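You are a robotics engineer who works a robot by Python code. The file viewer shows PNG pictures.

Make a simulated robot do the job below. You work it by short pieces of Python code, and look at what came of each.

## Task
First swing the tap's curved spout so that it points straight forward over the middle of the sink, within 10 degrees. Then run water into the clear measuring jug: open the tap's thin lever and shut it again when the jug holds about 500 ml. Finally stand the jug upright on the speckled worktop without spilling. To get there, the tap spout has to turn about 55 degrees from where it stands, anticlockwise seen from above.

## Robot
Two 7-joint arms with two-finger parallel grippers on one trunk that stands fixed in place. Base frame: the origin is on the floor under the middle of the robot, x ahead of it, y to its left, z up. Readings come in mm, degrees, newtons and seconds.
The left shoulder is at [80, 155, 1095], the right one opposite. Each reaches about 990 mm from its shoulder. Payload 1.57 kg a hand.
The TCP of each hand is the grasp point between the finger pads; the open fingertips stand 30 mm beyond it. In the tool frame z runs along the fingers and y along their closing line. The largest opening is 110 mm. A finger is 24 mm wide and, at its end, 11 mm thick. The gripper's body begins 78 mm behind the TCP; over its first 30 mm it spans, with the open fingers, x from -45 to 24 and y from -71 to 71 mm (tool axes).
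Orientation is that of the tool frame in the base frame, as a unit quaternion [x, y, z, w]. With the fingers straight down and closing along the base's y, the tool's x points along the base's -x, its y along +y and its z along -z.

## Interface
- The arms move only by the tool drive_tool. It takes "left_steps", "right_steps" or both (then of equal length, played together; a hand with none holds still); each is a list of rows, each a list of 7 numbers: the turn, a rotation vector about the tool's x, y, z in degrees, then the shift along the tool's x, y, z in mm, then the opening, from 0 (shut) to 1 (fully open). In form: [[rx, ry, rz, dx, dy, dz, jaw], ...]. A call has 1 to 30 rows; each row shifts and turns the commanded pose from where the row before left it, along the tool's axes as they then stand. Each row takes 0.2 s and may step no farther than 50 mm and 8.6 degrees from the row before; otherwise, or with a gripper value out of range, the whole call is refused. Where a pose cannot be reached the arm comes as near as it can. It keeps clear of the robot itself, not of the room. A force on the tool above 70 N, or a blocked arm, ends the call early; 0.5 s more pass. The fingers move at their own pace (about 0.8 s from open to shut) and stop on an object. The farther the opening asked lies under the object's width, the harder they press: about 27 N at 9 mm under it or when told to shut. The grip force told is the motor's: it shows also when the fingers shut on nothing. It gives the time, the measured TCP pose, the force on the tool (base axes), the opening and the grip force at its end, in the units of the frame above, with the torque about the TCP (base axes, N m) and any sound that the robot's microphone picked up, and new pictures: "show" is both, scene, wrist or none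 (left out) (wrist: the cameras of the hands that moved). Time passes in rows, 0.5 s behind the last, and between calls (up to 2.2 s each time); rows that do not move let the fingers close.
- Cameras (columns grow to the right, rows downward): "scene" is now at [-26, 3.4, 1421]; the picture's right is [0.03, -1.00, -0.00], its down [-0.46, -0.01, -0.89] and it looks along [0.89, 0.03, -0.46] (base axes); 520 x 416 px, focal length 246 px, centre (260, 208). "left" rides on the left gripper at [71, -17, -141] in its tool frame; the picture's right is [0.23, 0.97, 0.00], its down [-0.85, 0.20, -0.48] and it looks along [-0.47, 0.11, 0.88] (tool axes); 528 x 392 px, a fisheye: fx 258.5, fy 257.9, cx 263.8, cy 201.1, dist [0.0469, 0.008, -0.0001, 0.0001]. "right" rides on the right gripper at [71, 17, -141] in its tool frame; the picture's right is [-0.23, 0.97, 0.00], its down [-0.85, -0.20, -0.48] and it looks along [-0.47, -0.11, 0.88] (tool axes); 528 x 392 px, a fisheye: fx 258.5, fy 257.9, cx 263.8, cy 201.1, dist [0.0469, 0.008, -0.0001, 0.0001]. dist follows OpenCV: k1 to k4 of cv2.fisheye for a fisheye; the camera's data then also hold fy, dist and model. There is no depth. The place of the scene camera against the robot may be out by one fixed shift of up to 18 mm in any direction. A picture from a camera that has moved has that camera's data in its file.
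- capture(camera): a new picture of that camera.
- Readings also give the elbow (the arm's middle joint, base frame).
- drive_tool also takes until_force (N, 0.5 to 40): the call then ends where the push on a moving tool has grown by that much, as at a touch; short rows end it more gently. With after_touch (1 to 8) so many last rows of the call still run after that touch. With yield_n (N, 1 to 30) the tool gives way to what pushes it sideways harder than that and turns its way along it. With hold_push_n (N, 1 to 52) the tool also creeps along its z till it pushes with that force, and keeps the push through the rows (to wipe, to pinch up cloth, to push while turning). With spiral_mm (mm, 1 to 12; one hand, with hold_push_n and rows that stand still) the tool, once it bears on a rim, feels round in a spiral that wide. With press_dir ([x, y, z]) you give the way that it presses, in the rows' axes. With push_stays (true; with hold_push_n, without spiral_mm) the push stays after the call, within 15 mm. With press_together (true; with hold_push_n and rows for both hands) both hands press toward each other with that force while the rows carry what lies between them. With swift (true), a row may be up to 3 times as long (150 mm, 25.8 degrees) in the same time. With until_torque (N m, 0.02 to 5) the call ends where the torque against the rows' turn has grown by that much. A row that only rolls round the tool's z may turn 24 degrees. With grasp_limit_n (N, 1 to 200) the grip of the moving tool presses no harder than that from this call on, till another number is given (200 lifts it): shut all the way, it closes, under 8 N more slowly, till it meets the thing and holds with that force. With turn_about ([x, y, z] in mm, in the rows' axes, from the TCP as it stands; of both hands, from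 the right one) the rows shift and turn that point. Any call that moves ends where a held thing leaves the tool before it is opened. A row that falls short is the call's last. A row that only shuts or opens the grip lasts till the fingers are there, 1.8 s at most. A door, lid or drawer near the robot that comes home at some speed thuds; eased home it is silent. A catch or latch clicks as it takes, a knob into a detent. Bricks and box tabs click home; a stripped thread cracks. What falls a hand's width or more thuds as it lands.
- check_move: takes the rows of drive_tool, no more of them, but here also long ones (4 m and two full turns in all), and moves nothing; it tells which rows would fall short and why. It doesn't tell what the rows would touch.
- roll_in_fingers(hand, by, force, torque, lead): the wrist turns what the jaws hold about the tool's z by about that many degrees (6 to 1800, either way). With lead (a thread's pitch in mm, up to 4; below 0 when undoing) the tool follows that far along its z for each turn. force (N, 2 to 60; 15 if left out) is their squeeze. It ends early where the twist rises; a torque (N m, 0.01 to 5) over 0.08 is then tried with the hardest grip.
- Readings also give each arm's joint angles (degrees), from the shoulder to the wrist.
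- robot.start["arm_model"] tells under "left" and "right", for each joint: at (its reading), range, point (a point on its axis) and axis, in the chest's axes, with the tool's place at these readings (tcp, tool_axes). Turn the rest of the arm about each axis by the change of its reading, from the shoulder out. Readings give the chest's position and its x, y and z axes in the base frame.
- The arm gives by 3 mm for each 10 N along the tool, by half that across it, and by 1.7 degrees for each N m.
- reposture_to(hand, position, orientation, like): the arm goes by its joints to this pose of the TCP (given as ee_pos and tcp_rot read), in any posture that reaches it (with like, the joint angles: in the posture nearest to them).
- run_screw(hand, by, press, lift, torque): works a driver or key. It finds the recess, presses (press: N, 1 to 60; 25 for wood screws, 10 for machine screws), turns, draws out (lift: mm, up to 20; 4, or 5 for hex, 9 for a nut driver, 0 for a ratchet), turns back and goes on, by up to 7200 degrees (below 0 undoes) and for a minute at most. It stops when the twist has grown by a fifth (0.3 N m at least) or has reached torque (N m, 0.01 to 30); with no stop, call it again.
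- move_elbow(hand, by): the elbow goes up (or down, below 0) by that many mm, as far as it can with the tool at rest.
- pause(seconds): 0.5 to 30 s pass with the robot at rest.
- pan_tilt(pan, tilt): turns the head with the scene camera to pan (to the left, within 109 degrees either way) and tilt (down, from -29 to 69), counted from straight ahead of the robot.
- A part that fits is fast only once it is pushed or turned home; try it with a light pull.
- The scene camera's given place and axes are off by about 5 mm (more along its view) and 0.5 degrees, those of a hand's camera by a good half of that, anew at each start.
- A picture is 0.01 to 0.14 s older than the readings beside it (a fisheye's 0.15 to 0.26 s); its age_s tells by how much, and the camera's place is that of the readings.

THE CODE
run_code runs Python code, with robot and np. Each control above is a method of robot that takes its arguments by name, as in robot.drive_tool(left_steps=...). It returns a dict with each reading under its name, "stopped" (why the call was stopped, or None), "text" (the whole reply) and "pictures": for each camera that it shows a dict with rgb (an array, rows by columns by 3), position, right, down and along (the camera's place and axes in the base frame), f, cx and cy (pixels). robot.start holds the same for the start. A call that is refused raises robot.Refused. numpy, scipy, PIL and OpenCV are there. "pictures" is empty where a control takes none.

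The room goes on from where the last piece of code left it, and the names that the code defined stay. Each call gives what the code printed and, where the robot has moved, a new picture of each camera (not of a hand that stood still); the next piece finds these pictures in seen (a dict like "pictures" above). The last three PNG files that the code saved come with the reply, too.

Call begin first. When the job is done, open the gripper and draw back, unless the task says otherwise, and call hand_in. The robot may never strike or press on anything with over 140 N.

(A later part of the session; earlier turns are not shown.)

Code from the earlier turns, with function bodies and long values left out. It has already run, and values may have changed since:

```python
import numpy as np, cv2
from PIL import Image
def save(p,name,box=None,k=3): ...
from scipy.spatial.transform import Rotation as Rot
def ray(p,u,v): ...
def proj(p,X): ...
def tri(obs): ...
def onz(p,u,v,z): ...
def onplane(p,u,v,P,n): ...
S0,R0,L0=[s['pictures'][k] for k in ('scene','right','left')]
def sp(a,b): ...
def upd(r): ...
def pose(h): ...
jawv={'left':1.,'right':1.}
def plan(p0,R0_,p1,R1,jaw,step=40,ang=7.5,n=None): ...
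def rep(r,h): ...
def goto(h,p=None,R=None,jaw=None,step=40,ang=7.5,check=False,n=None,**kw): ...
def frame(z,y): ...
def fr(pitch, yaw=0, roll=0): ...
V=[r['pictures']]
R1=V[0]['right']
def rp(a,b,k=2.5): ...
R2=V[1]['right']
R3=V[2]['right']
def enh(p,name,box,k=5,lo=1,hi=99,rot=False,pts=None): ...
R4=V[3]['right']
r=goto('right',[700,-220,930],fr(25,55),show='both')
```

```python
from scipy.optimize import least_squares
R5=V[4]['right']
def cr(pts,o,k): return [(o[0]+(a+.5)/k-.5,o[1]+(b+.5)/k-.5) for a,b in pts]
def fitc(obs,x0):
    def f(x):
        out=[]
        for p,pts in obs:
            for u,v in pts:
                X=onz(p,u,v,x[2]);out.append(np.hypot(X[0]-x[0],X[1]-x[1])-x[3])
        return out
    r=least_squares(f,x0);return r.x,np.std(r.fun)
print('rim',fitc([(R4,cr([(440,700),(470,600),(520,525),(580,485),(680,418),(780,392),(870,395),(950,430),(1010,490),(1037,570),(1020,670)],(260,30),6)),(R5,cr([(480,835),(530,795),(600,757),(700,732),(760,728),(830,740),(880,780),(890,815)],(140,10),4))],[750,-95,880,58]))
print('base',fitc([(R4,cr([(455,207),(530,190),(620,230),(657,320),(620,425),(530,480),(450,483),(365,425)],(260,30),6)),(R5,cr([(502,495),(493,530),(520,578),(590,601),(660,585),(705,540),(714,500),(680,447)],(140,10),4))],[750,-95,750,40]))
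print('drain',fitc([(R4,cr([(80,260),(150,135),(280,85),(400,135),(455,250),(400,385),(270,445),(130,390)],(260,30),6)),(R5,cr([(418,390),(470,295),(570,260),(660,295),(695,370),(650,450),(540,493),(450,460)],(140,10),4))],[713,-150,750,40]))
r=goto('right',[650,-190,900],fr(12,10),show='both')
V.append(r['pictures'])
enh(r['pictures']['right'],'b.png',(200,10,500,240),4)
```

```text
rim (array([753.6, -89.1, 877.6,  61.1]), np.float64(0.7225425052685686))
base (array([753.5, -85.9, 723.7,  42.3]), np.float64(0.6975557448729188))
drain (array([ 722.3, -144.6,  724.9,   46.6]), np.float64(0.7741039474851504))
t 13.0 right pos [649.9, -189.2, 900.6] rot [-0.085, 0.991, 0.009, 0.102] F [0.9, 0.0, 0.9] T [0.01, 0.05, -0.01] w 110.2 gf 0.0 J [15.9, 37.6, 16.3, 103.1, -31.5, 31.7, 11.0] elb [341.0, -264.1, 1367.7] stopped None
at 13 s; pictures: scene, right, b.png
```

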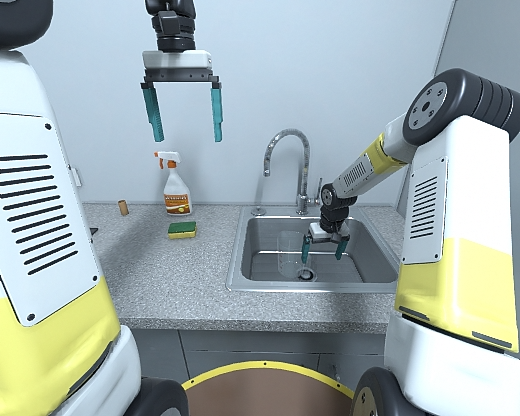

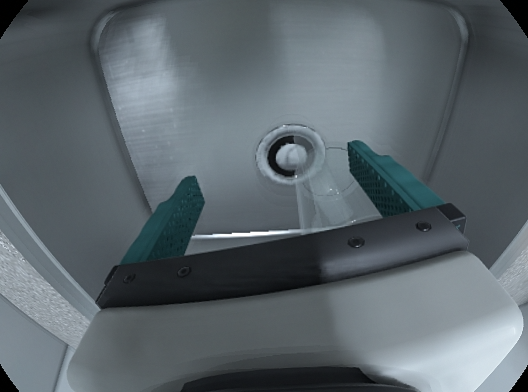

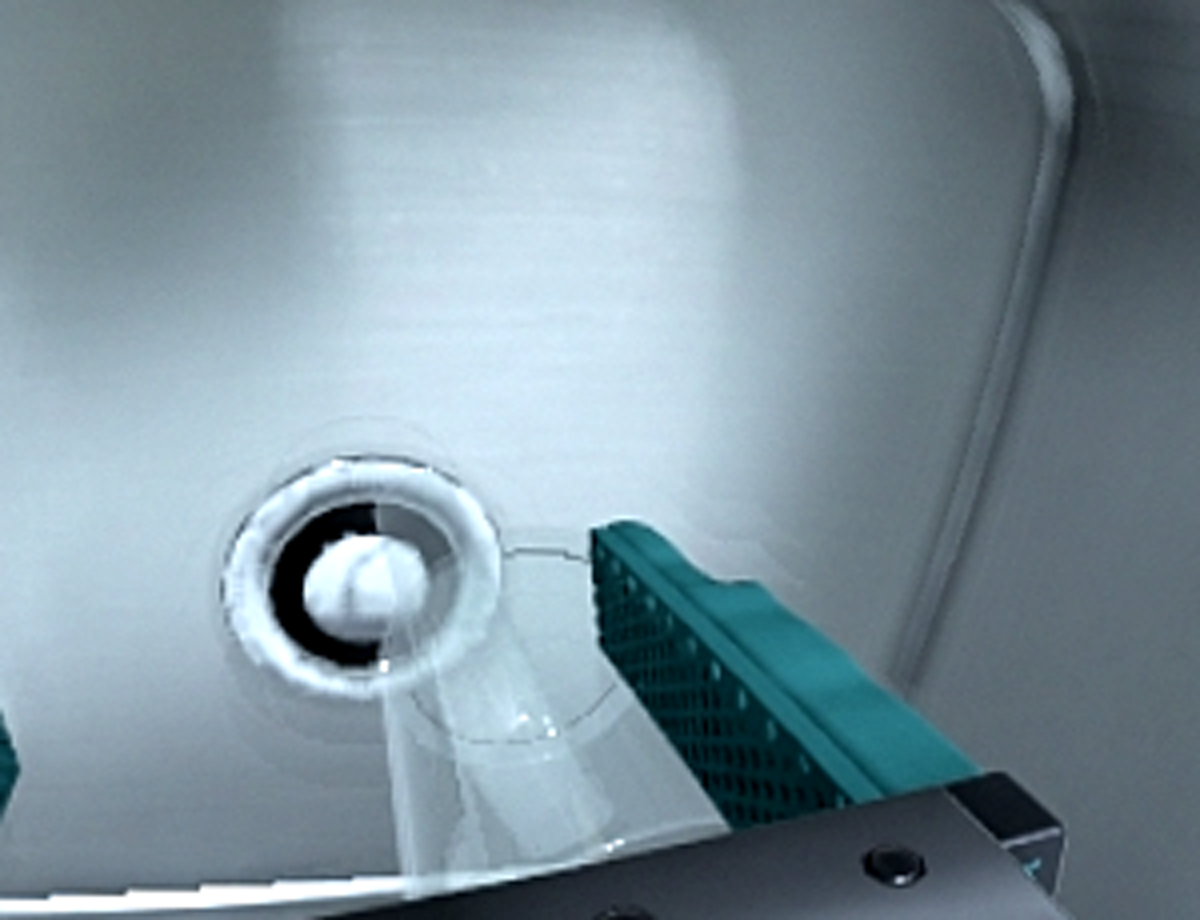

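```python
R6=V[5]['right']
def c4(a,b): return (R4,*cr([(a,b)],(260,30),6)[0])
def c5(a,b): return (R5,*cr([(a,b)],(140,10),4)[0])
def c6(a,b): return (R6,*cr([(a,b)],(200,10),4)[0])
print('attach',tri([c4(565,435),c5(742,700),c6(570,845)]))
print('bend',tri([c4(490,305),c5(795,602),c6(520,720)]))
print('low',tri([c4(268,135),c5(700,385),c6(375,500)]))
r=goto('right',[670,-100,970],fr(10,0),show='both')
V.append(r['pictures'])
enh(r['pictures']['right'],'a.png',(160,40,400,250),5)
```

```text
attach (array([ 702.6, -124.1,  870.7]), [3.9, 2.3, 4.0])
bend (array([ 678.7, -133.9,  861.2]), [2.2, 1.2, 2.0])
low (array([ 669.3, -152. ,  786.9]), [1.6, 4.8, 4.4])
t 13.9 right pos [669.4, -100.5, 969.9] rot [-0.001, 0.996, 0.001, 0.087] F [0.5, 0.0, -0.1] T [-0.02, -0.06, -0.01] w 110.2 gf 0.0 J [3.7, 35.9, 16.0, 94.7, -28.3, 45.0, 27.0] elb [341.5, -207.8, 1384.0] stopped None
at 14 s; pictures: scene, right, a.png
```

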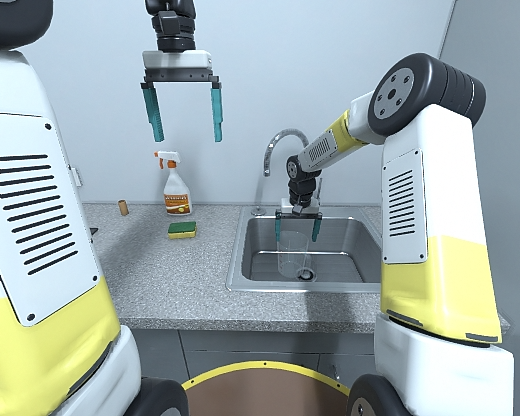

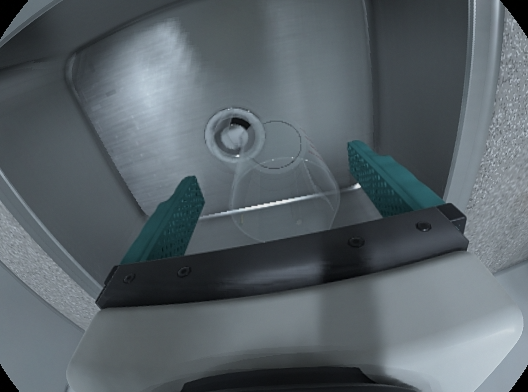

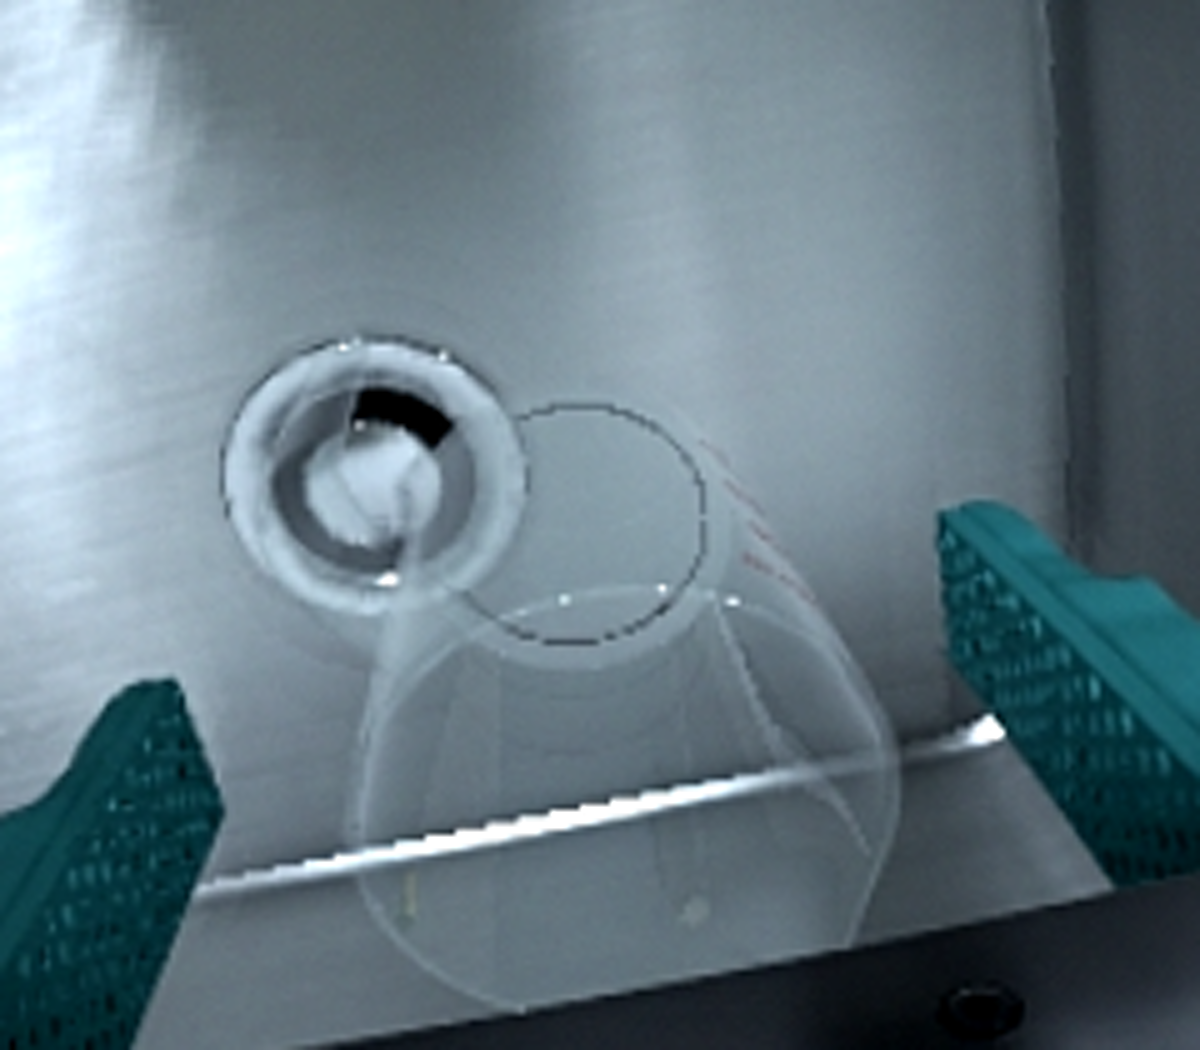

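```python
r=goto('right',[640,-200,1080],fr(25,0))
r=goto('right',[600,-340,1130],fr(50,5))
AX=np.array([919.5,-151.,0])
def spout(a,rad=190,z=1145): 
    a=np.radians(a);return np.array([AX[0]-rad*np.cos(a),AX[1]+rad*np.sin(a),z])
Rg=fr(75,-55)
pre=spout(55.3)-90*Rg.apply([0,0,1])
print(pre)
goto('left',pre,Rg,check=True)
r=goto('left',pre,Rg,jaw=0.7,show='both')
V.append(r['pictures'])
save(r['pictures']['left'],'a.png',None,2.5)
```

```text
t 15.2 right pos [640.7, -198.6, 1079.8] rot [-0.002, 0.976, 0.003, 0.217] F [0.4, -0.4, -0.5] T [0.01, 0.0, -0.01] w 110.2 gf 0.1 J [16.5, 16.0, 18.0, 107.3, -23.3, 33.9, 14.3] elb [219.7, -243.4, 1453.7] stopped None
t 16.6 right pos [599.1, -341.7, 1130.8] rot [-0.04, 0.905, 0.015, 0.423] F [0.7, -1.2, -0.2] T [-0.02, 0.01, -0.01] w 110.2 gf 0.0 J [69.4, 4.6, 44.8, 121.3, 60.9, 16.2, -89.0] elb [124.3, -261.5, 1471.4] stopped None
[ 761.5   76.4 1168.3]
every row is in reach
t 20.3 left pos [760.2, 76.1, 1168.3] rot [0.366, 0.703, -0.281, 0.542] F [0.0, 0.4, 0.4] T [-0.03, 0.04, -0.04] w 77.0 gf 0.0 J [20.4, 32.4, 15.6, 91.9, 78.3, 49.3, -121.2] elb [311.4, 278.3, 1391.1] stopped None
at 20 s; pictures: scene, right, left, a.png
```

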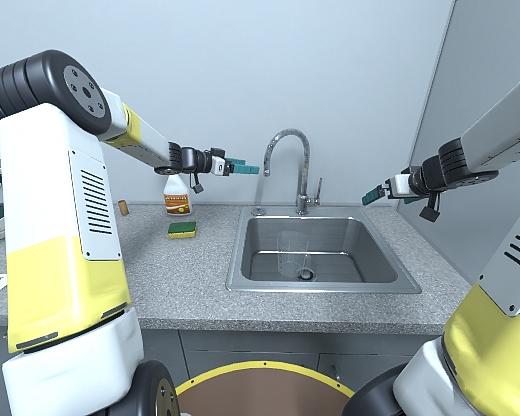

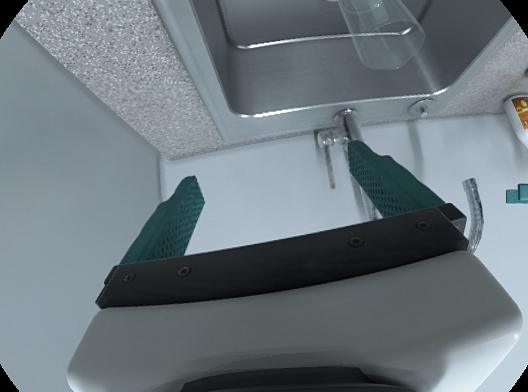

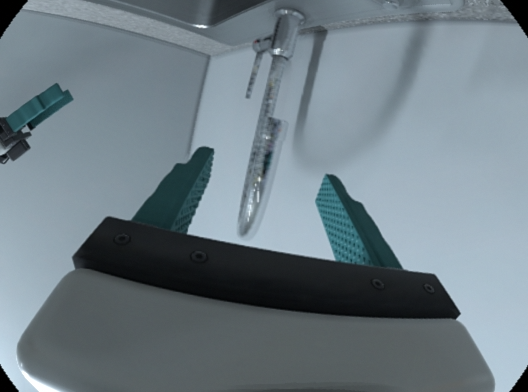

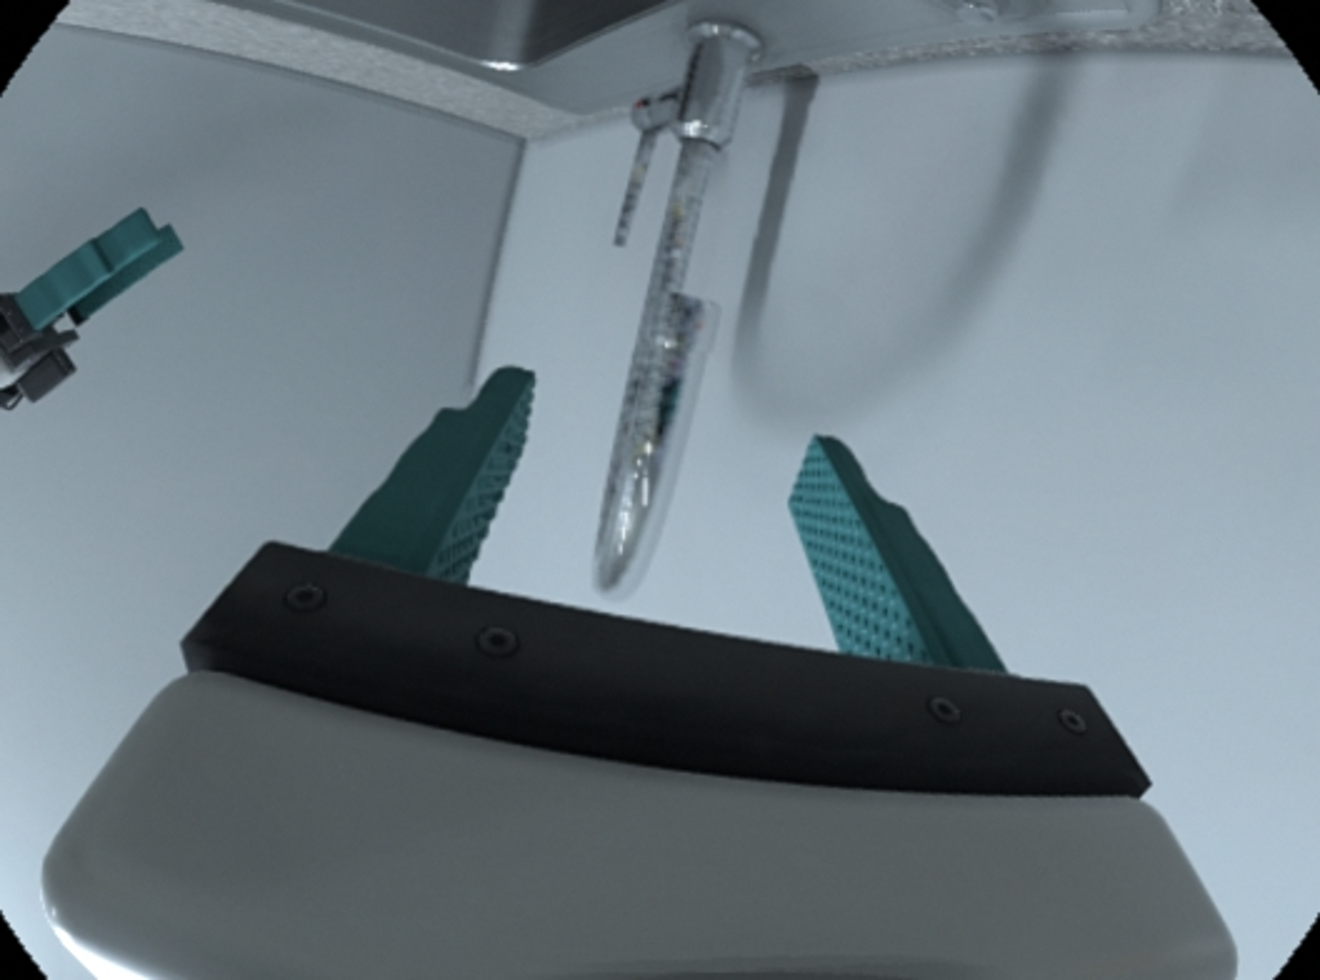

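```python
L1=V[-1]['left'];R7=V[-1]['right']
print('tip',tri([(L1,*rp(696,299)),(R1,*rp(1098,388)),(R3,*rp(1207,528)),(R7,469,180)]))
print('lever top',tri([(L1,*rp(620,245)),(R1,*rp(712,418)),(R2,*rp(791,494)),(R3,*rp(725,532))]))
print('body top',tri([(L1,*rp(700,143)),(R1,*rp(782,308)),(R2,*rp(890,320)),(R3,*rp(808,356))]))
r=goto('left',spout(55.3,188,1150),Rg,step=15,until_force=5,show='both')
V.append(r['pictures'])
def path_rows(h,poses,jaw):
    p,R=pose(h);rows=[]
    for p1,R1_ in poses:
        rows+=plan(p,R,np.array(p1,float),R1_,jaw,n=1);p,R=np.array(p1,float),R1_
    return rows
poses=[(spout(a,188,1150),fr(75,-55+(55.3-a)*0.7)) for a in np.linspace(55.3,0,25)[1:]]
print(robot.check_move(left_steps=path_rows('left',poses,0.3))['text'])
```

```text
Traceback (most recent call last):
  File "code13", line 2, in <module>
    L1=V[-1]['left'];R7=V[-1]['right']
                        ~~~~~^^^^^^^^^
KeyError: 'right'
at 20 s; pictures: none, as the robot has not moved
```

```python
L1=V[-1]['left'];R7=seen.get('right') or robot.capture(camera='right')['pictures']['right']
print('tip',tri([(L1,*rp(696,299)),(R1,*rp(1098,388)),(R3,*rp(1207,528)),(R7,469,180)]))
print('lever top',tri([(L1,*rp(620,245)),(R1,*rp(712,418)),(R2,*rp(791,494)),(R3,*rp(725,532))]))
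print('body top',tri([(L1,*rp(700,143)),(R1,*rp(782,308)),(R2,*rp(890,320)),(R3,*rp(808,356))]))
r=goto('left',spout(55.3,188,1150),Rg,step=15,until_force=5,show='both')
V.append(r['pictures'])
def path_rows(h,poses,jaw):
    p,R=pose(h);rows=[]
    for p1,R1_ in poses:
        rows+=plan(p,R,np.array(p1,float),R1_,jaw,n=1);p,R=np.array(p1,float),R1_
    return rows
poses=[(spout(a,188,1150),fr(75,-55+(55.3-a)*0.7)) for a in np.linspace(55.3,0,25)[1:]]
print(robot.check_move(left_steps=path_rows('left',poses,0.3))['text'])
```

```text
tip (array([ 814.8,    7.2, 1115.2]), [3.1, 2.6, 4.2, 0.8])
lever top (array([ 923.7, -214.5, 1065.9]), [1.4, 1.4, 1.9, 1.2])
body top (array([ 924.4, -148.9,  995.1]), [2.6, 0.6, 3.7, 1.6])
t 25.1 left pos [812.6, 3.6, 1150.3] rot [0.366, 0.705, -0.283, 0.538] F [-0.1, -0.1, -0.4] T [0.0, 0.01, 0.02] w 77.0 gf 0.1 J [12.5, 40.7, 16.6, 82.3, 77.7, 42.1, -117.7] elb [358.2, 248.9, 1359.5] stopped None
every row is in reach
at 25 s; pictures: scene, left
```

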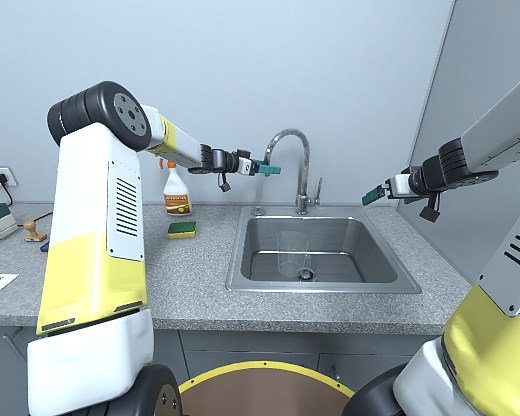

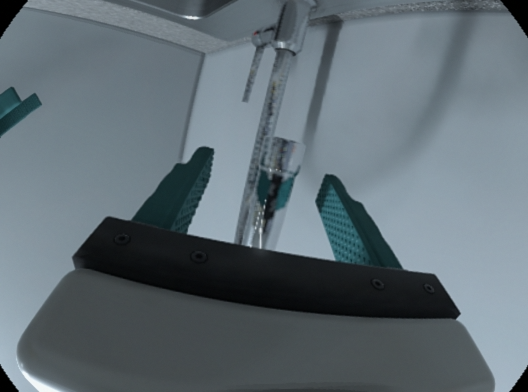

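```python
AX=np.array([922,-150.,0])
r=goto('left',spout(56,188,1150),Rg,jaw=0.29,n=4)
poses=[(spout(a,188,1150),fr(75,-55+(56-a)*0.7)) for a in np.linspace(56,40,9)[1:]]
r=upd(robot.drive_tool(left_steps=path_rows('left',poses,0.29),until_force=20,show='both'));rep(r,'left');print(r['text'])
```

```text
t 26.3 left pos [816.6, 5.9, 1150.4] rot [0.367, 0.703, -0.283, 0.54] F [1.0, 0.8, 1.1] T [0.01, 0.02, 0.0] w 31.6 gf 0.1 J [12.7, 41.2, 16.6, 81.5, 77.5, 42.3, -117.8] elb [365.3, 252.4, 1351.1] stopped None
t 28.8 left pos [779.9, -29.7, 1148.5] rot [0.298, 0.735, -0.224, 0.567] F [0.4, 0.1, -0.2] T [-0.01, -0.01, -0.01] w 31.6 gf 0.0 J [11.6, 33.5, 22.1, 99.3, 109.5, 27.8, -145.3] elb [324.2, 236.7, 1392.1] stopped None
t: 28.8
left_ee_pos: [779.9, -29.7, 1148.5]
left_tcp_rot: [0.298, 0.735, -0.224, 0.567]
left_wrist_force: [0.4, 0.1, -0.2]
left_ft_torque: [-0.01, -0.01, -0.01]
left_grip_width: 31.6
left_finger_force: 0.0
left_joint angles: [11.6, 33.5, 22.1, 99.3, 109.5, 27.8, -145.3]
left_elbow: [324.2, 236.7, 1392.1]
right_ee_pos: [599.3, -341.8, 1130.8]
right_tcp_rot: [-0.039, 0.905, 0.014, 0.423]
right_wrist_force: [-0.3, -0.1, 0.6]
right_ft_torque: [-0.02, 0.04, -0.01]
right_grip_width: 110.2
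right_finger_force: 0.1
right_joint angles: [69.4, 4.5, 44.7, 121.4, 61.1, 16.3, -89.2]
right_elbow: [126.4, -260.8, 1474.4]
left joints allow a turn about the tool's z of: [30.0, -360.0]
chest position: [82.5, -0.0, 1095.5]
chest axes: [[1.0, 0.0, -0.0031], [0.0, 1.0, 0.0004], [0.0031, -0.0004, 1.0]]
head pan, tilt: [1.8, 27.3]
at 29 s; pictures: scene, left
```

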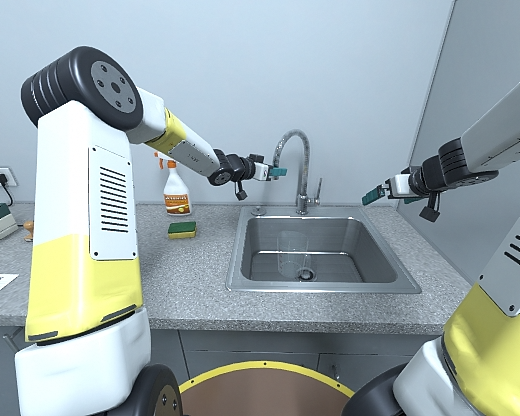

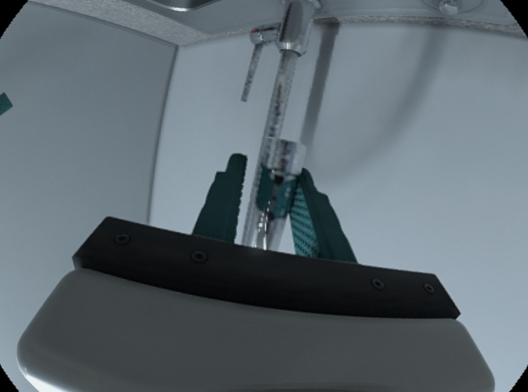

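```python
poses=[(spout(a,188,1150),fr(75,-43.8+(40-a)*0.45)) for a in np.linspace(40,-1.3,22)[1:]]
rows=path_rows('left',poses,0.29)
c=robot.check_move(left_steps=rows);print(c['text'])
if 'every row' in c['text']:
    r=upd(robot.drive_tool(left_steps=rows,until_force=20,show='both'));rep(r,'left')
```

```text
every row is in reach
t 34.8 left pos [731.3, -153.9, 1149.5] rot [0.173, 0.777, -0.133, 0.591] F [0.2, -0.6, -0.4] T [0.0, -0.03, -0.03] w 31.6 gf 0.0 J [-59.7, 37.6, -43.8, 107.9, 164.2, 30.6, -151.2] elb [235.7, -6.1, 1421.7] stopped None
at 35 s; pictures: scene, left
```

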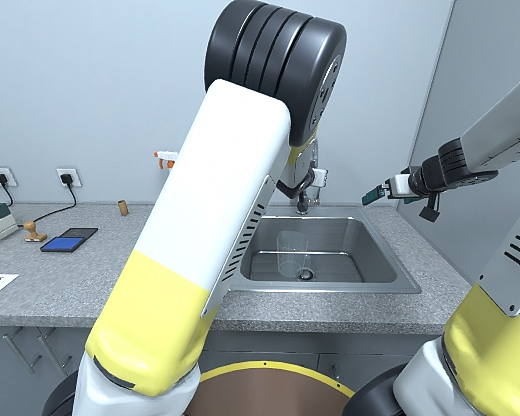

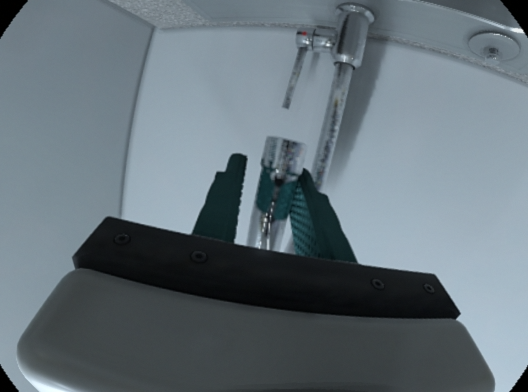

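```python
V.append(r['pictures']);L2=r['pictures']['left']
r=upd(robot.drive_tool(left_steps=[[0,0,0,0,0,0,0.8]]*2));jawv['left']=0.8
p,R=pose('left')
tg=p-80*R.apply([0,0,1])
c=goto('left',tg,R,check=True,step=20)
if 'every row' in c['text']:
    r=goto('left',tg,R,step=20,show='both')
```

```text
every row is in reach
t 37.4 left pos [664.5, -121.8, 1171.9] rot [0.173, 0.775, -0.133, 0.593] F [0.1, -0.4, -0.3] T [0.01, 0.0, -0.05] w 88.0 gf 0.0 J [-79.3, 36.5, -66.2, 121.3, 156.4, 36.7, -138.8] elb [159.3, -25.9, 1436.4] stopped None
at 37 s; pictures: scene, left
```

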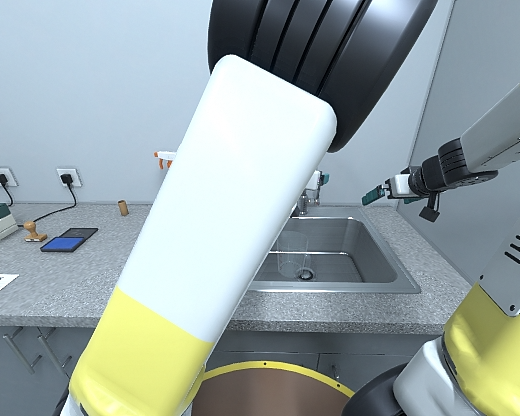

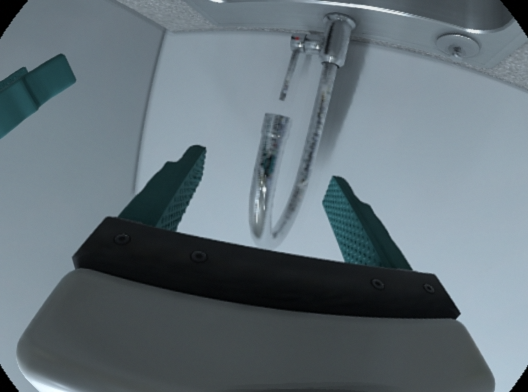

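```python
L3=r['pictures']['left']
c=goto('left',[680,60,1170],fr(60,-45),check=True,step=25)
if 'every row' in c['text']:
    r=goto('left',[680,60,1170],fr(60,-45),step=25,show='both')
    L4=r['pictures']['left'];S1=r['pictures']['scene']
    R8=robot.capture(camera='right')['pictures']['right']
    save(R8,'a.png',None,2.5);save(S1,'b.png',(210,110,430,310),5)
```

```text
every row is in reach
t 39.4 left pos [678.4, 60.5, 1169.4] rot [0.331, 0.8, -0.19, 0.462] F [-0.5, 0.0, 0.1] T [-0.02, -0.03, 0.01] w 88.0 gf 0.0 J [-44.5, 24.7, -60.1, 109.7, 89.6, 55.1, -112.6] elb [234.0, 106.0, 1454.7] stopped None
at 39 s; pictures: scene, left, a.png, b.png
```

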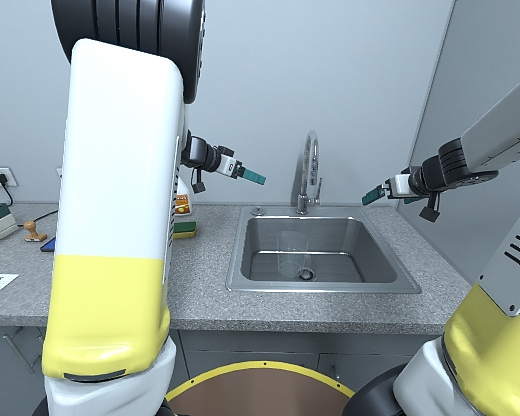

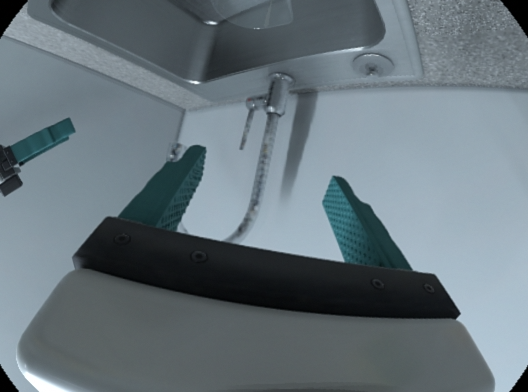

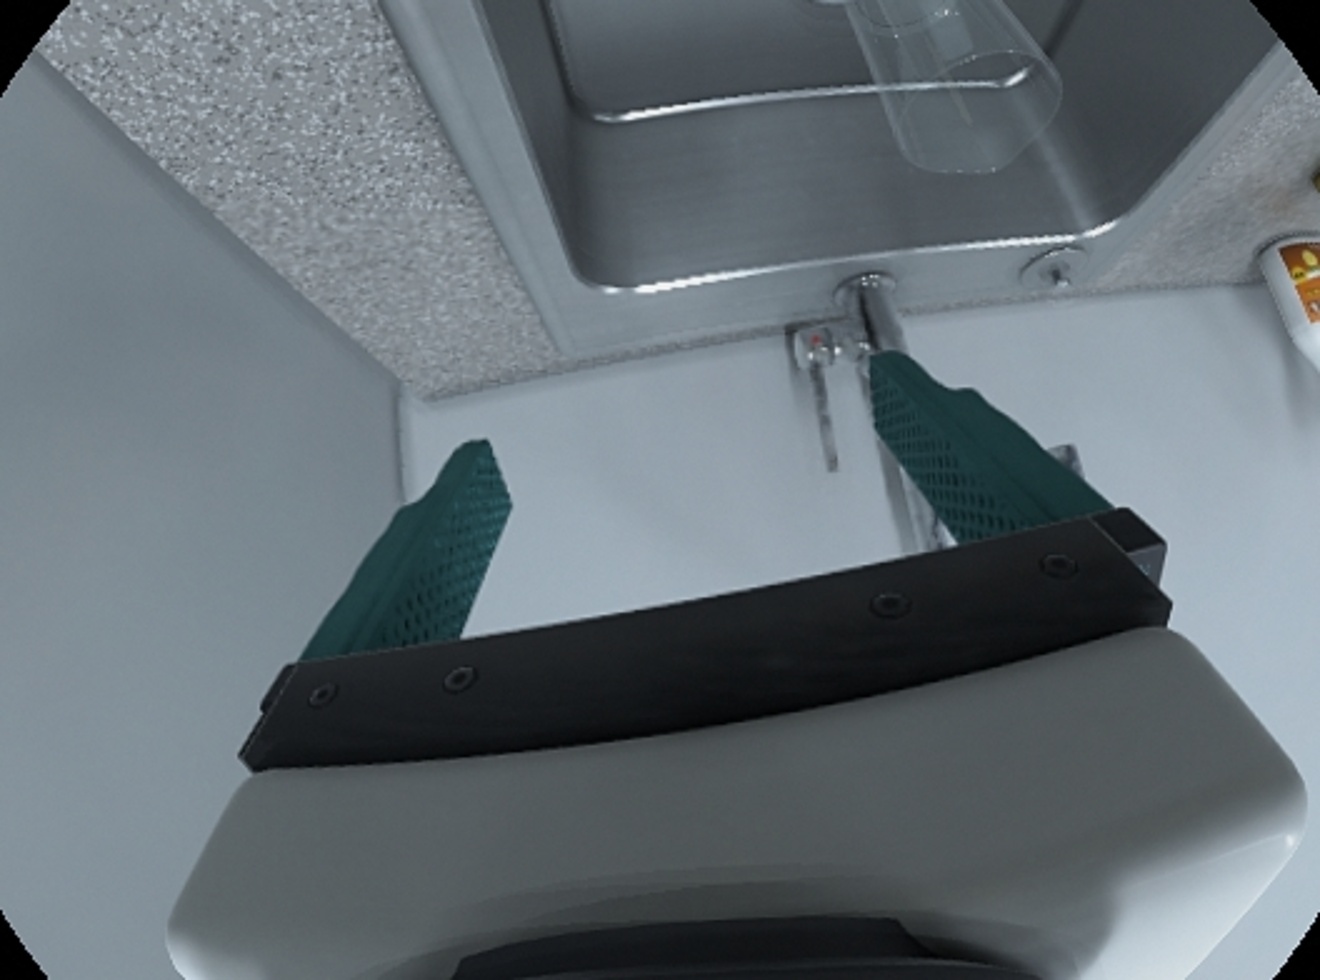

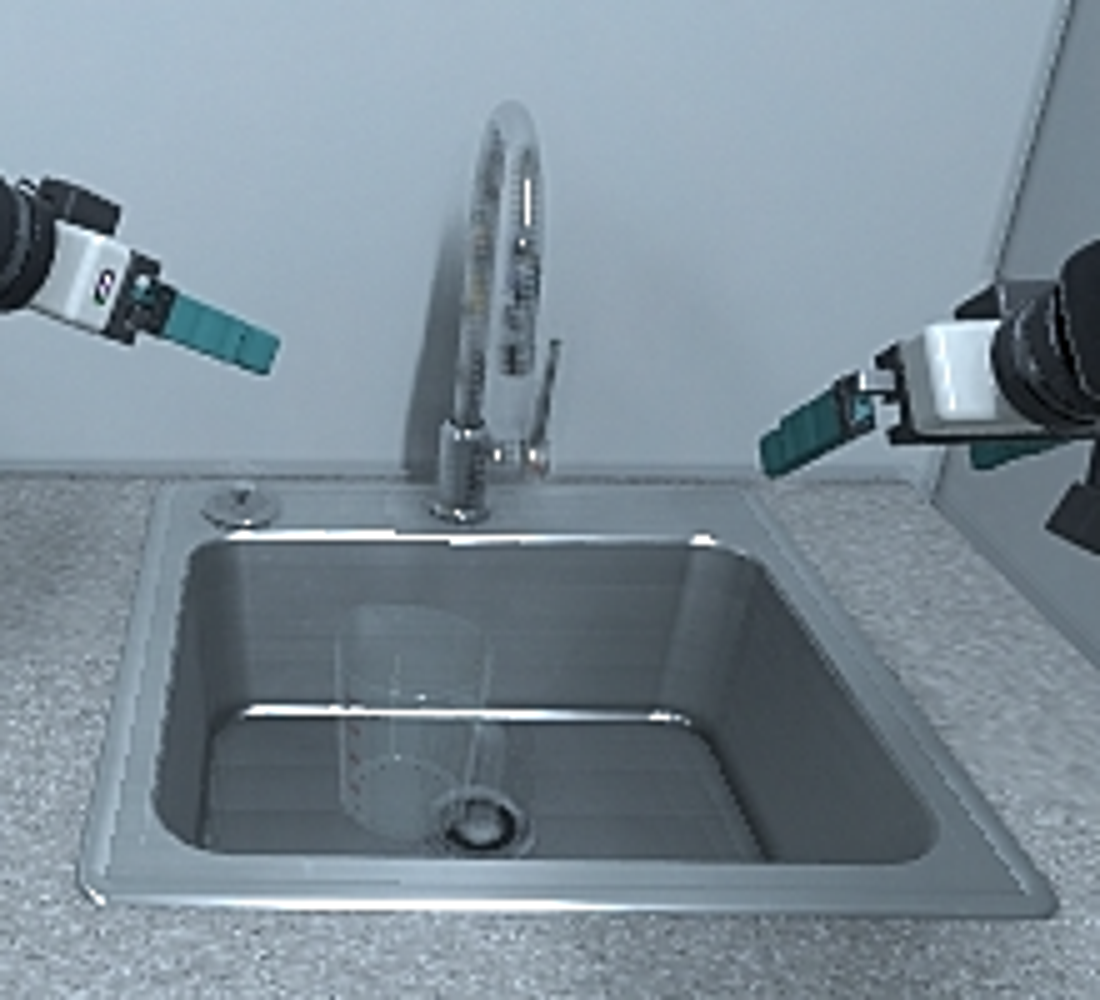

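```python
T,e=tri([(L2,285,143),(L3,277,117),(S1,*sp(515,373)),(R8,*rp(1058,448))]);print('tip',T,e,'angle',np.degrees(np.arctan2(T[1]-AX[1],AX[0]-T[0])))
Rj=Rot.from_euler('x',-4,degrees=True)*fr(25)
r=upd(robot.reposture_to(hand='left',position=[660,60,1100],orientation=list(Rj.as_quat()),like=[5,25,10,105,-15,25,10]));rep(r,'left')
```

```text
tip [ 726.6 -147.3 1117.4] [1.2, 0.8, 1.7, 2.0] angle 0.7908770685471296
t 42.7 left pos [660.1, 60.5, 1100.3] rot [-0.008, 0.976, -0.034, 0.215] F [0.7, 0.3, 0.3] T [0.0, 0.04, 0.0] w 88.0 gf 0.0 J [-12.9, 19.8, 0.8, 100.9, -17.8, 37.0, 24.7] elb [244.2, 173.3, 1452.8] stopped None
at 43 s; pictures: scene, left
```

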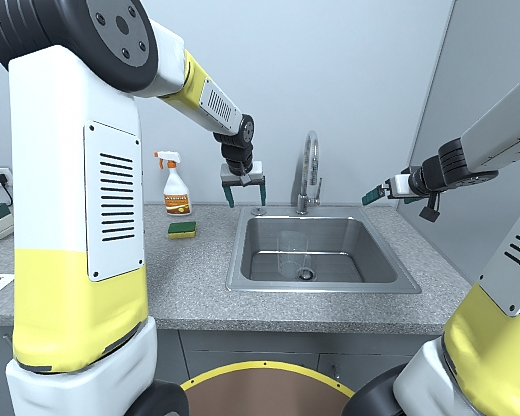

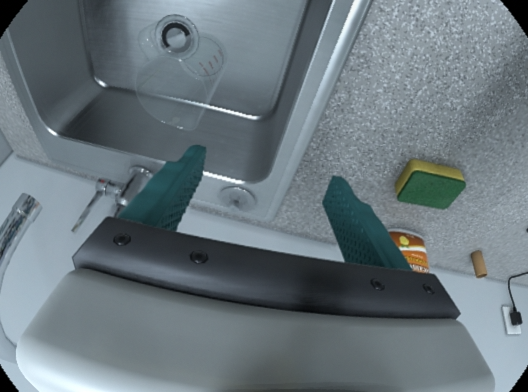

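```python
L5=seen['left']
G=np.array([753.5,-29.5,848.])
zt=Rj.apply([0,0,1])
r=goto('left',G-110*zt,Rj,jaw=0.5,step=30,show='both')
L6=r['pictures']['left']
def circ(c,rad,n=36): return np.array([[c[0]+rad*np.cos(a),c[1]+rad*np.sin(a),c[2]] for a in np.linspace(0,2*np.pi,n,endpoint=False)])
pts=np.vstack([circ([753.6,-89.1,877.6],61.1,18),circ([753.5,-85.9,723.7],42.3,12)])
enh(L6,'a.png',(100,20,360,240),5,pts=pts)
enh(L5,'b.png',(110,0,270,150),7,pts=pts)
```

```text
t 44.5 left pos [707.7, -22.4, 947.9] rot [-0.008, 0.976, -0.033, 0.215] F [-0.5, 0.1, 0.7] T [0.03, 0.01, 0.02] w 55.0 gf 0.1 J [-21.3, 40.3, -4.3, 96.5, -25.2, 22.9, 39.0] elb [344.7, 101.3, 1382.4] stopped None
at 44 s; pictures: scene, left, a.png, b.png
```

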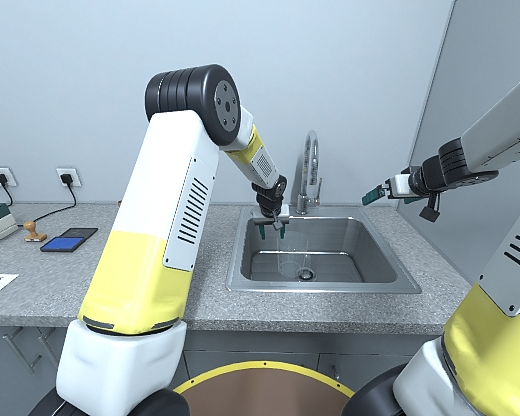

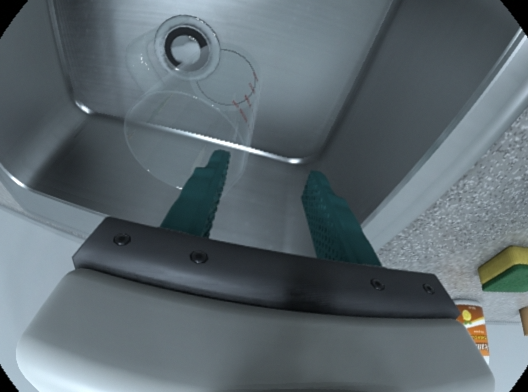

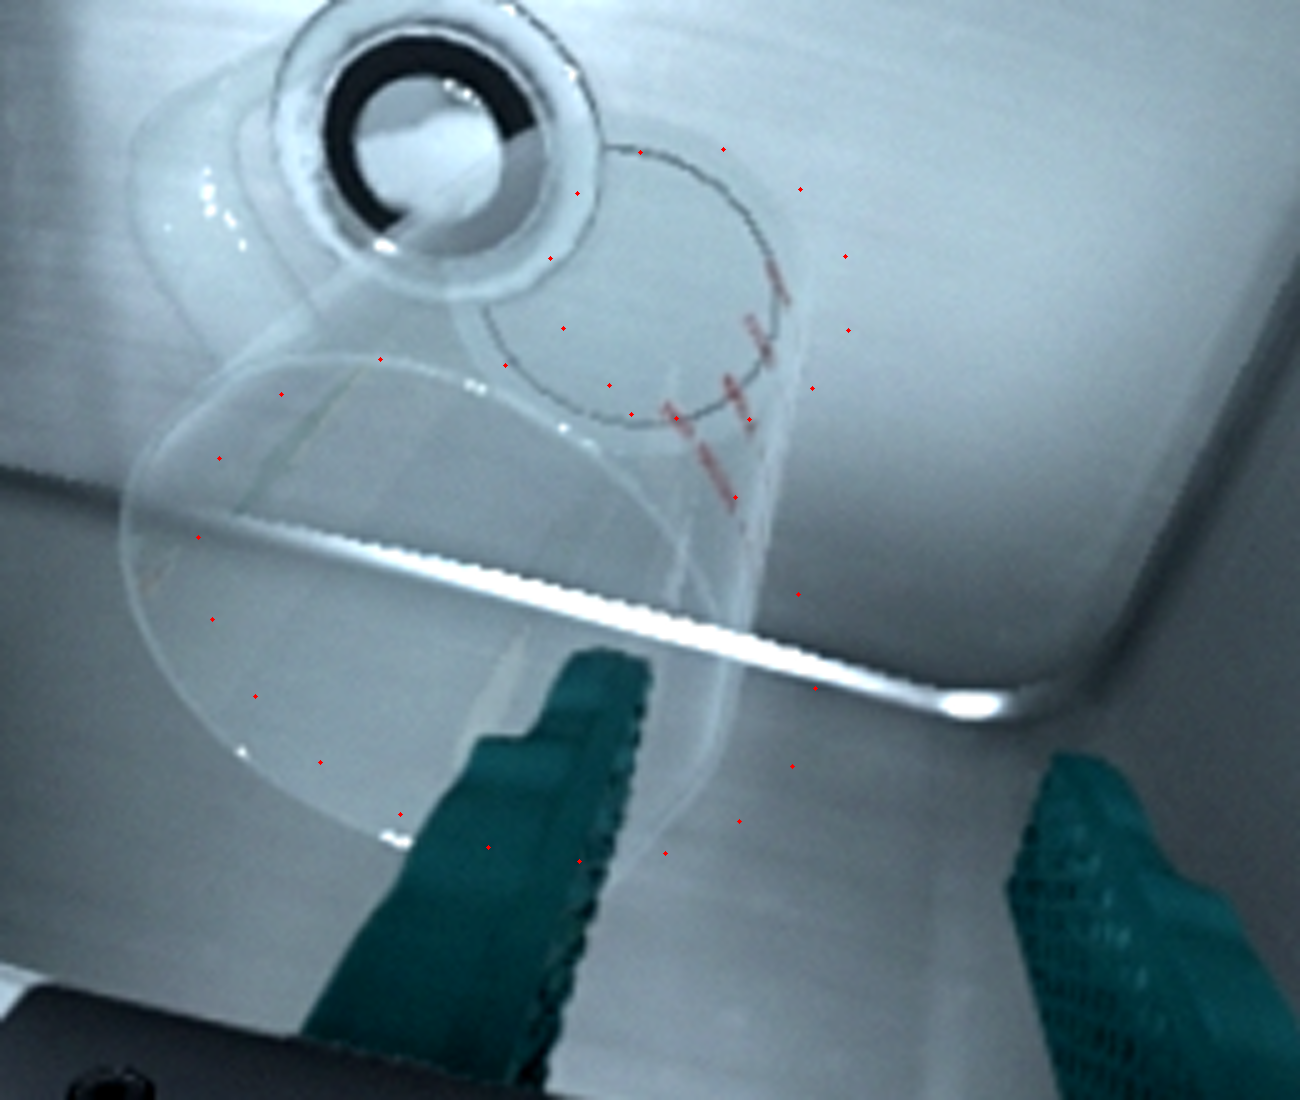

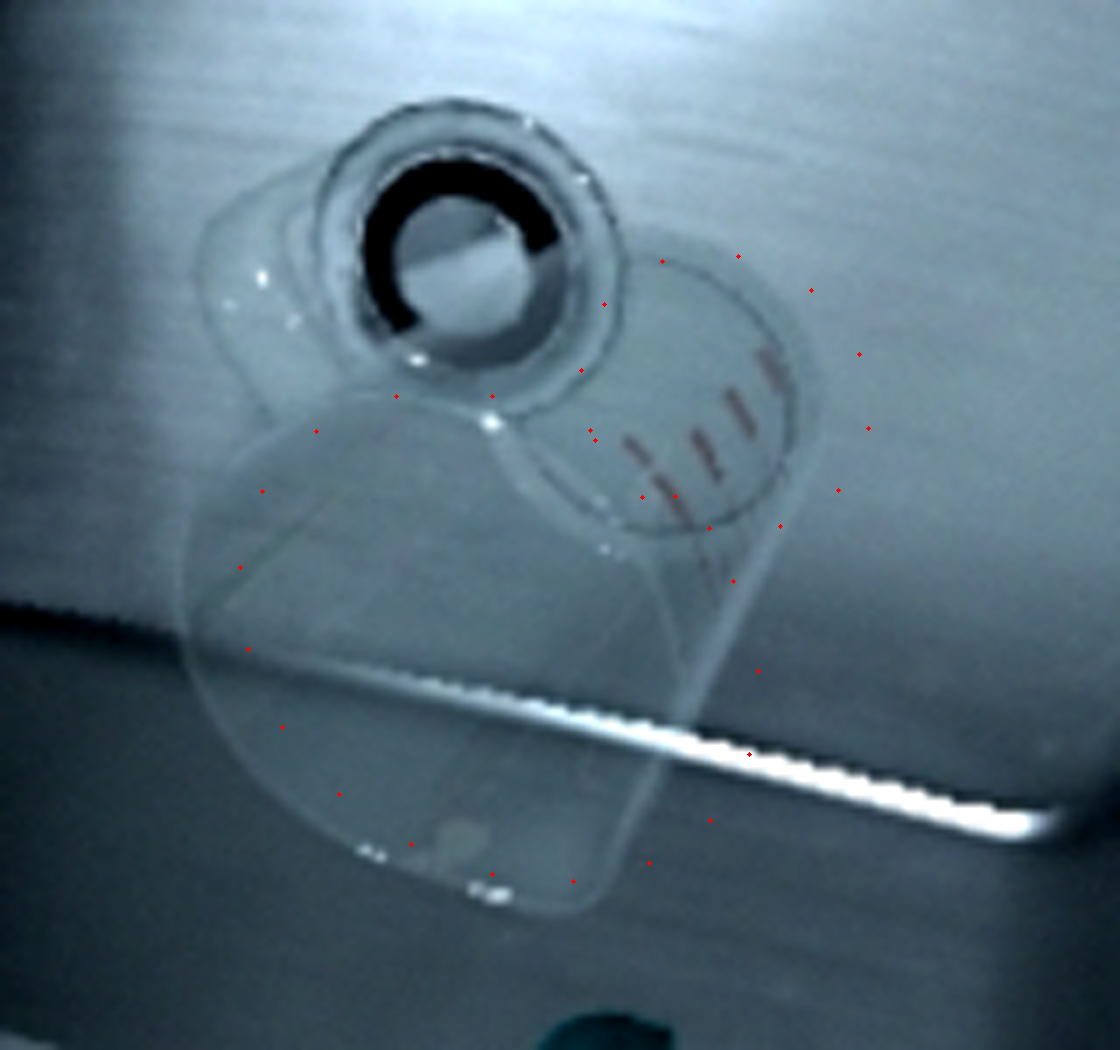

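```python
L6b=seen['left'];R9=V[6]['right']
rimL6=cr([(122,530),(140,460),(200,395),(300,357),(400,360),(475,386),(563,428),(640,490),(700,570),(150,650),(243,752),(395,838)],(100,20),5)
rimL5=cr([(178,590),(200,510),(270,430),(380,395),(490,422),(600,500),(660,585),(200,700),(280,795),(372,852)],(110,0),7)
rimR9=cr([(358,830),(385,715),(450,645),(565,600),(662,588),(733,602),(820,650),(880,730),(400,940),(480,998)],(160,40),5)
rimR4=cr([(440,700),(470,600),(520,525),(580,485),(680,418),(780,392),(870,395),(950,430),(1010,490),(1037,570),(1020,670)],(260,30),6)
rimR5=cr([(480,835),(530,795),(600,757),(700,732),(760,728),(830,740),(880,780),(890,815)],(140,10),4)
bL6=cr([(605,147),(690,168),(755,230),(778,310),(740,390),(640,427),(545,395),(487,315)],(100,20),5)
bL5=cr([(660,260),(745,305),(793,400),(765,490),(680,533),(600,515),(530,450)],(110,0),7)
bR9=cr([(520,418),(585,404),(670,440),(704,520),(665,608),(575,643),(490,615)],(160,40),5)
bR4=cr([(455,207),(530,190),(620,230),(657,320),(620,425),(530,480),(450,483),(365,425)],(260,30),6)
bR5=cr([(502,495),(493,530),(520,578),(590,601),(660,585),(705,540),(714,500),(680,447)],(140,10),4)
print('L rim',fitc([(L6,rimL6),(L5,rimL5)],[750,-95,880,58]))
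print('R rim',fitc([(R4,rimR4),(R5,rimR5),(R9,rimR9)],[750,-95,880,58]))
print('all rim',fitc([(L6,rimL6),(L5,rimL5),(R4,rimR4),(R5,rimR5),(R9,rimR9)],[750,-95,880,58]))
print('L base',fitc([(L6,bL6),(L5,bL5)],[750,-95,740,42]))
print('R base',fitc([(R4,bR4),(R5,bR5),(R9,bR9)],[750,-95,740,42]))
print('all base',fitc([(L6,bL6),(L5,bL5),(R4,bR4),(R5,bR5),(R9,bR9)],[750,-95,740,42]))
print(L6['position'],L6b['position'])
enh(L6b,'a.png',(100,20,360,240),5,pts=pts)
```

```text
L rim (array([ 754.3, -104. ,  881.4,   60.9]), np.float64(0.859915691128712))
R rim (array([754.4, -91.3, 879.6,  60.9]), np.float64(2.3009875451865187))
all rim (array([749.7, -97.5, 887.1,  60.1]), np.float64(3.4911374703135034))
L base (array([ 751. , -103.2,  739. ,   41. ]), np.float64(0.2990783992490321))
R base (array([751.9, -90.3, 731.8,  41.2]), np.float64(2.699931413000239))
all base (array([745.9, -98.1, 746.3,  40. ]), np.float64(3.7217496800157113))
[ 583.8  -33.9 1047. ] [ 583.8  -33.9 1047. ]
at 44 s; pictures: a.png
```

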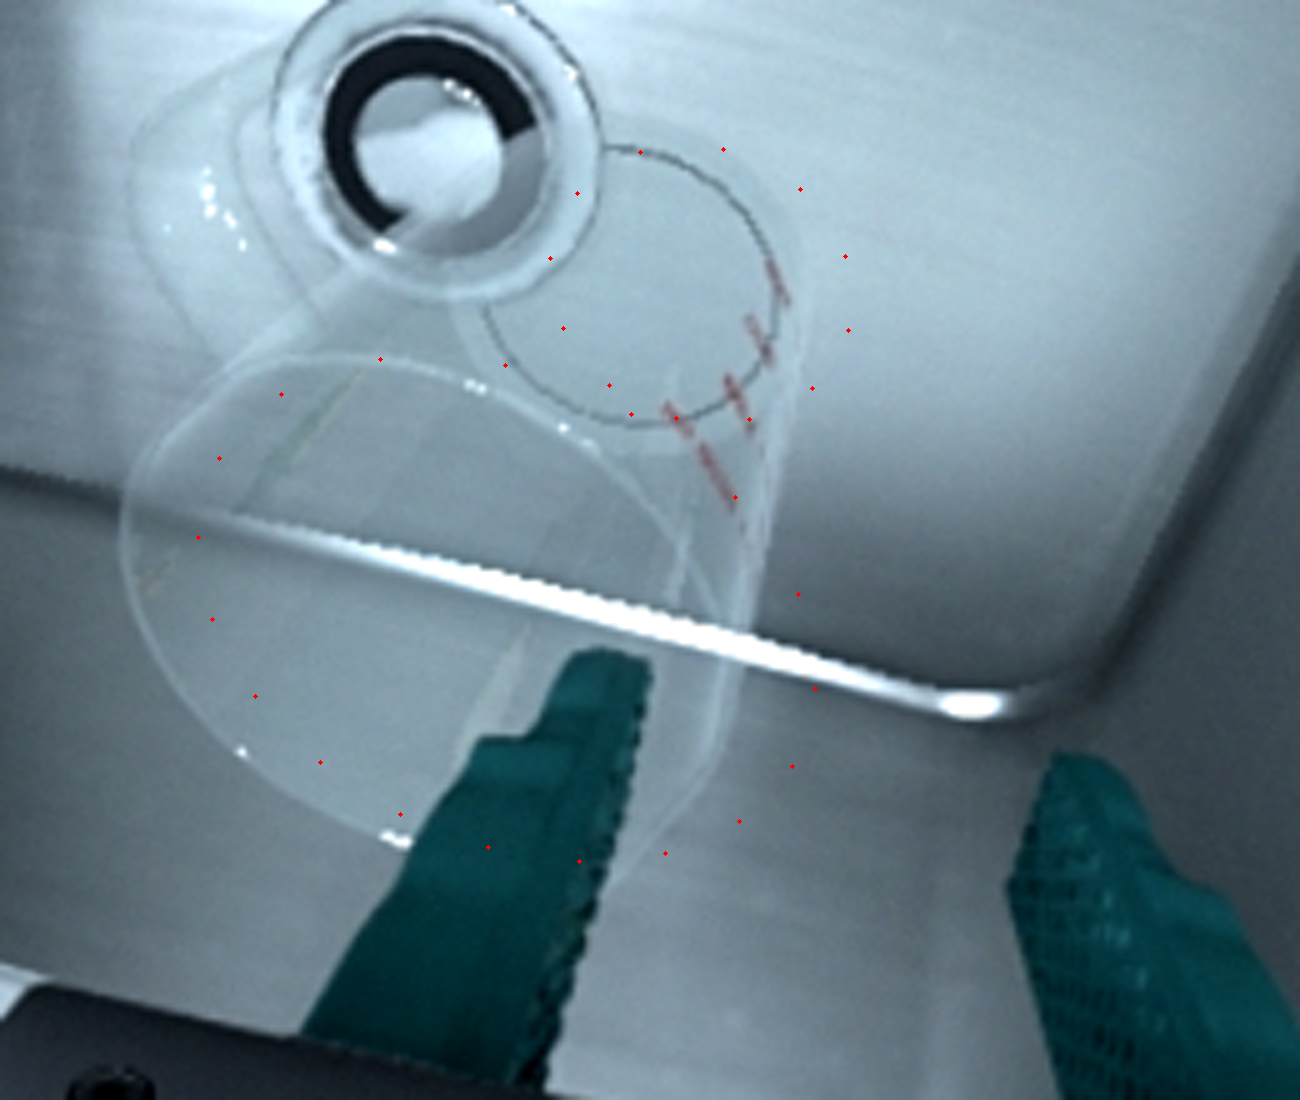

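```python
def tips(h,w):
    p,R=pose(h);return np.array([p+R.apply([x,sg*w/2,z]) for sg in(1,-1) for x,z in((12,30),(-12,30),(12,0),(12,-30))])
Rn=robot.capture(camera='right')['pictures']['right']
enh(L6b,'a.png',(150,120,400,290),5,pts=tips('left',55))
enh(Rn,'b.png',(110,120,450,290),4,pts=tips('right',110.2))
```

```text
at 44 s; pictures: a.png, b.png
```

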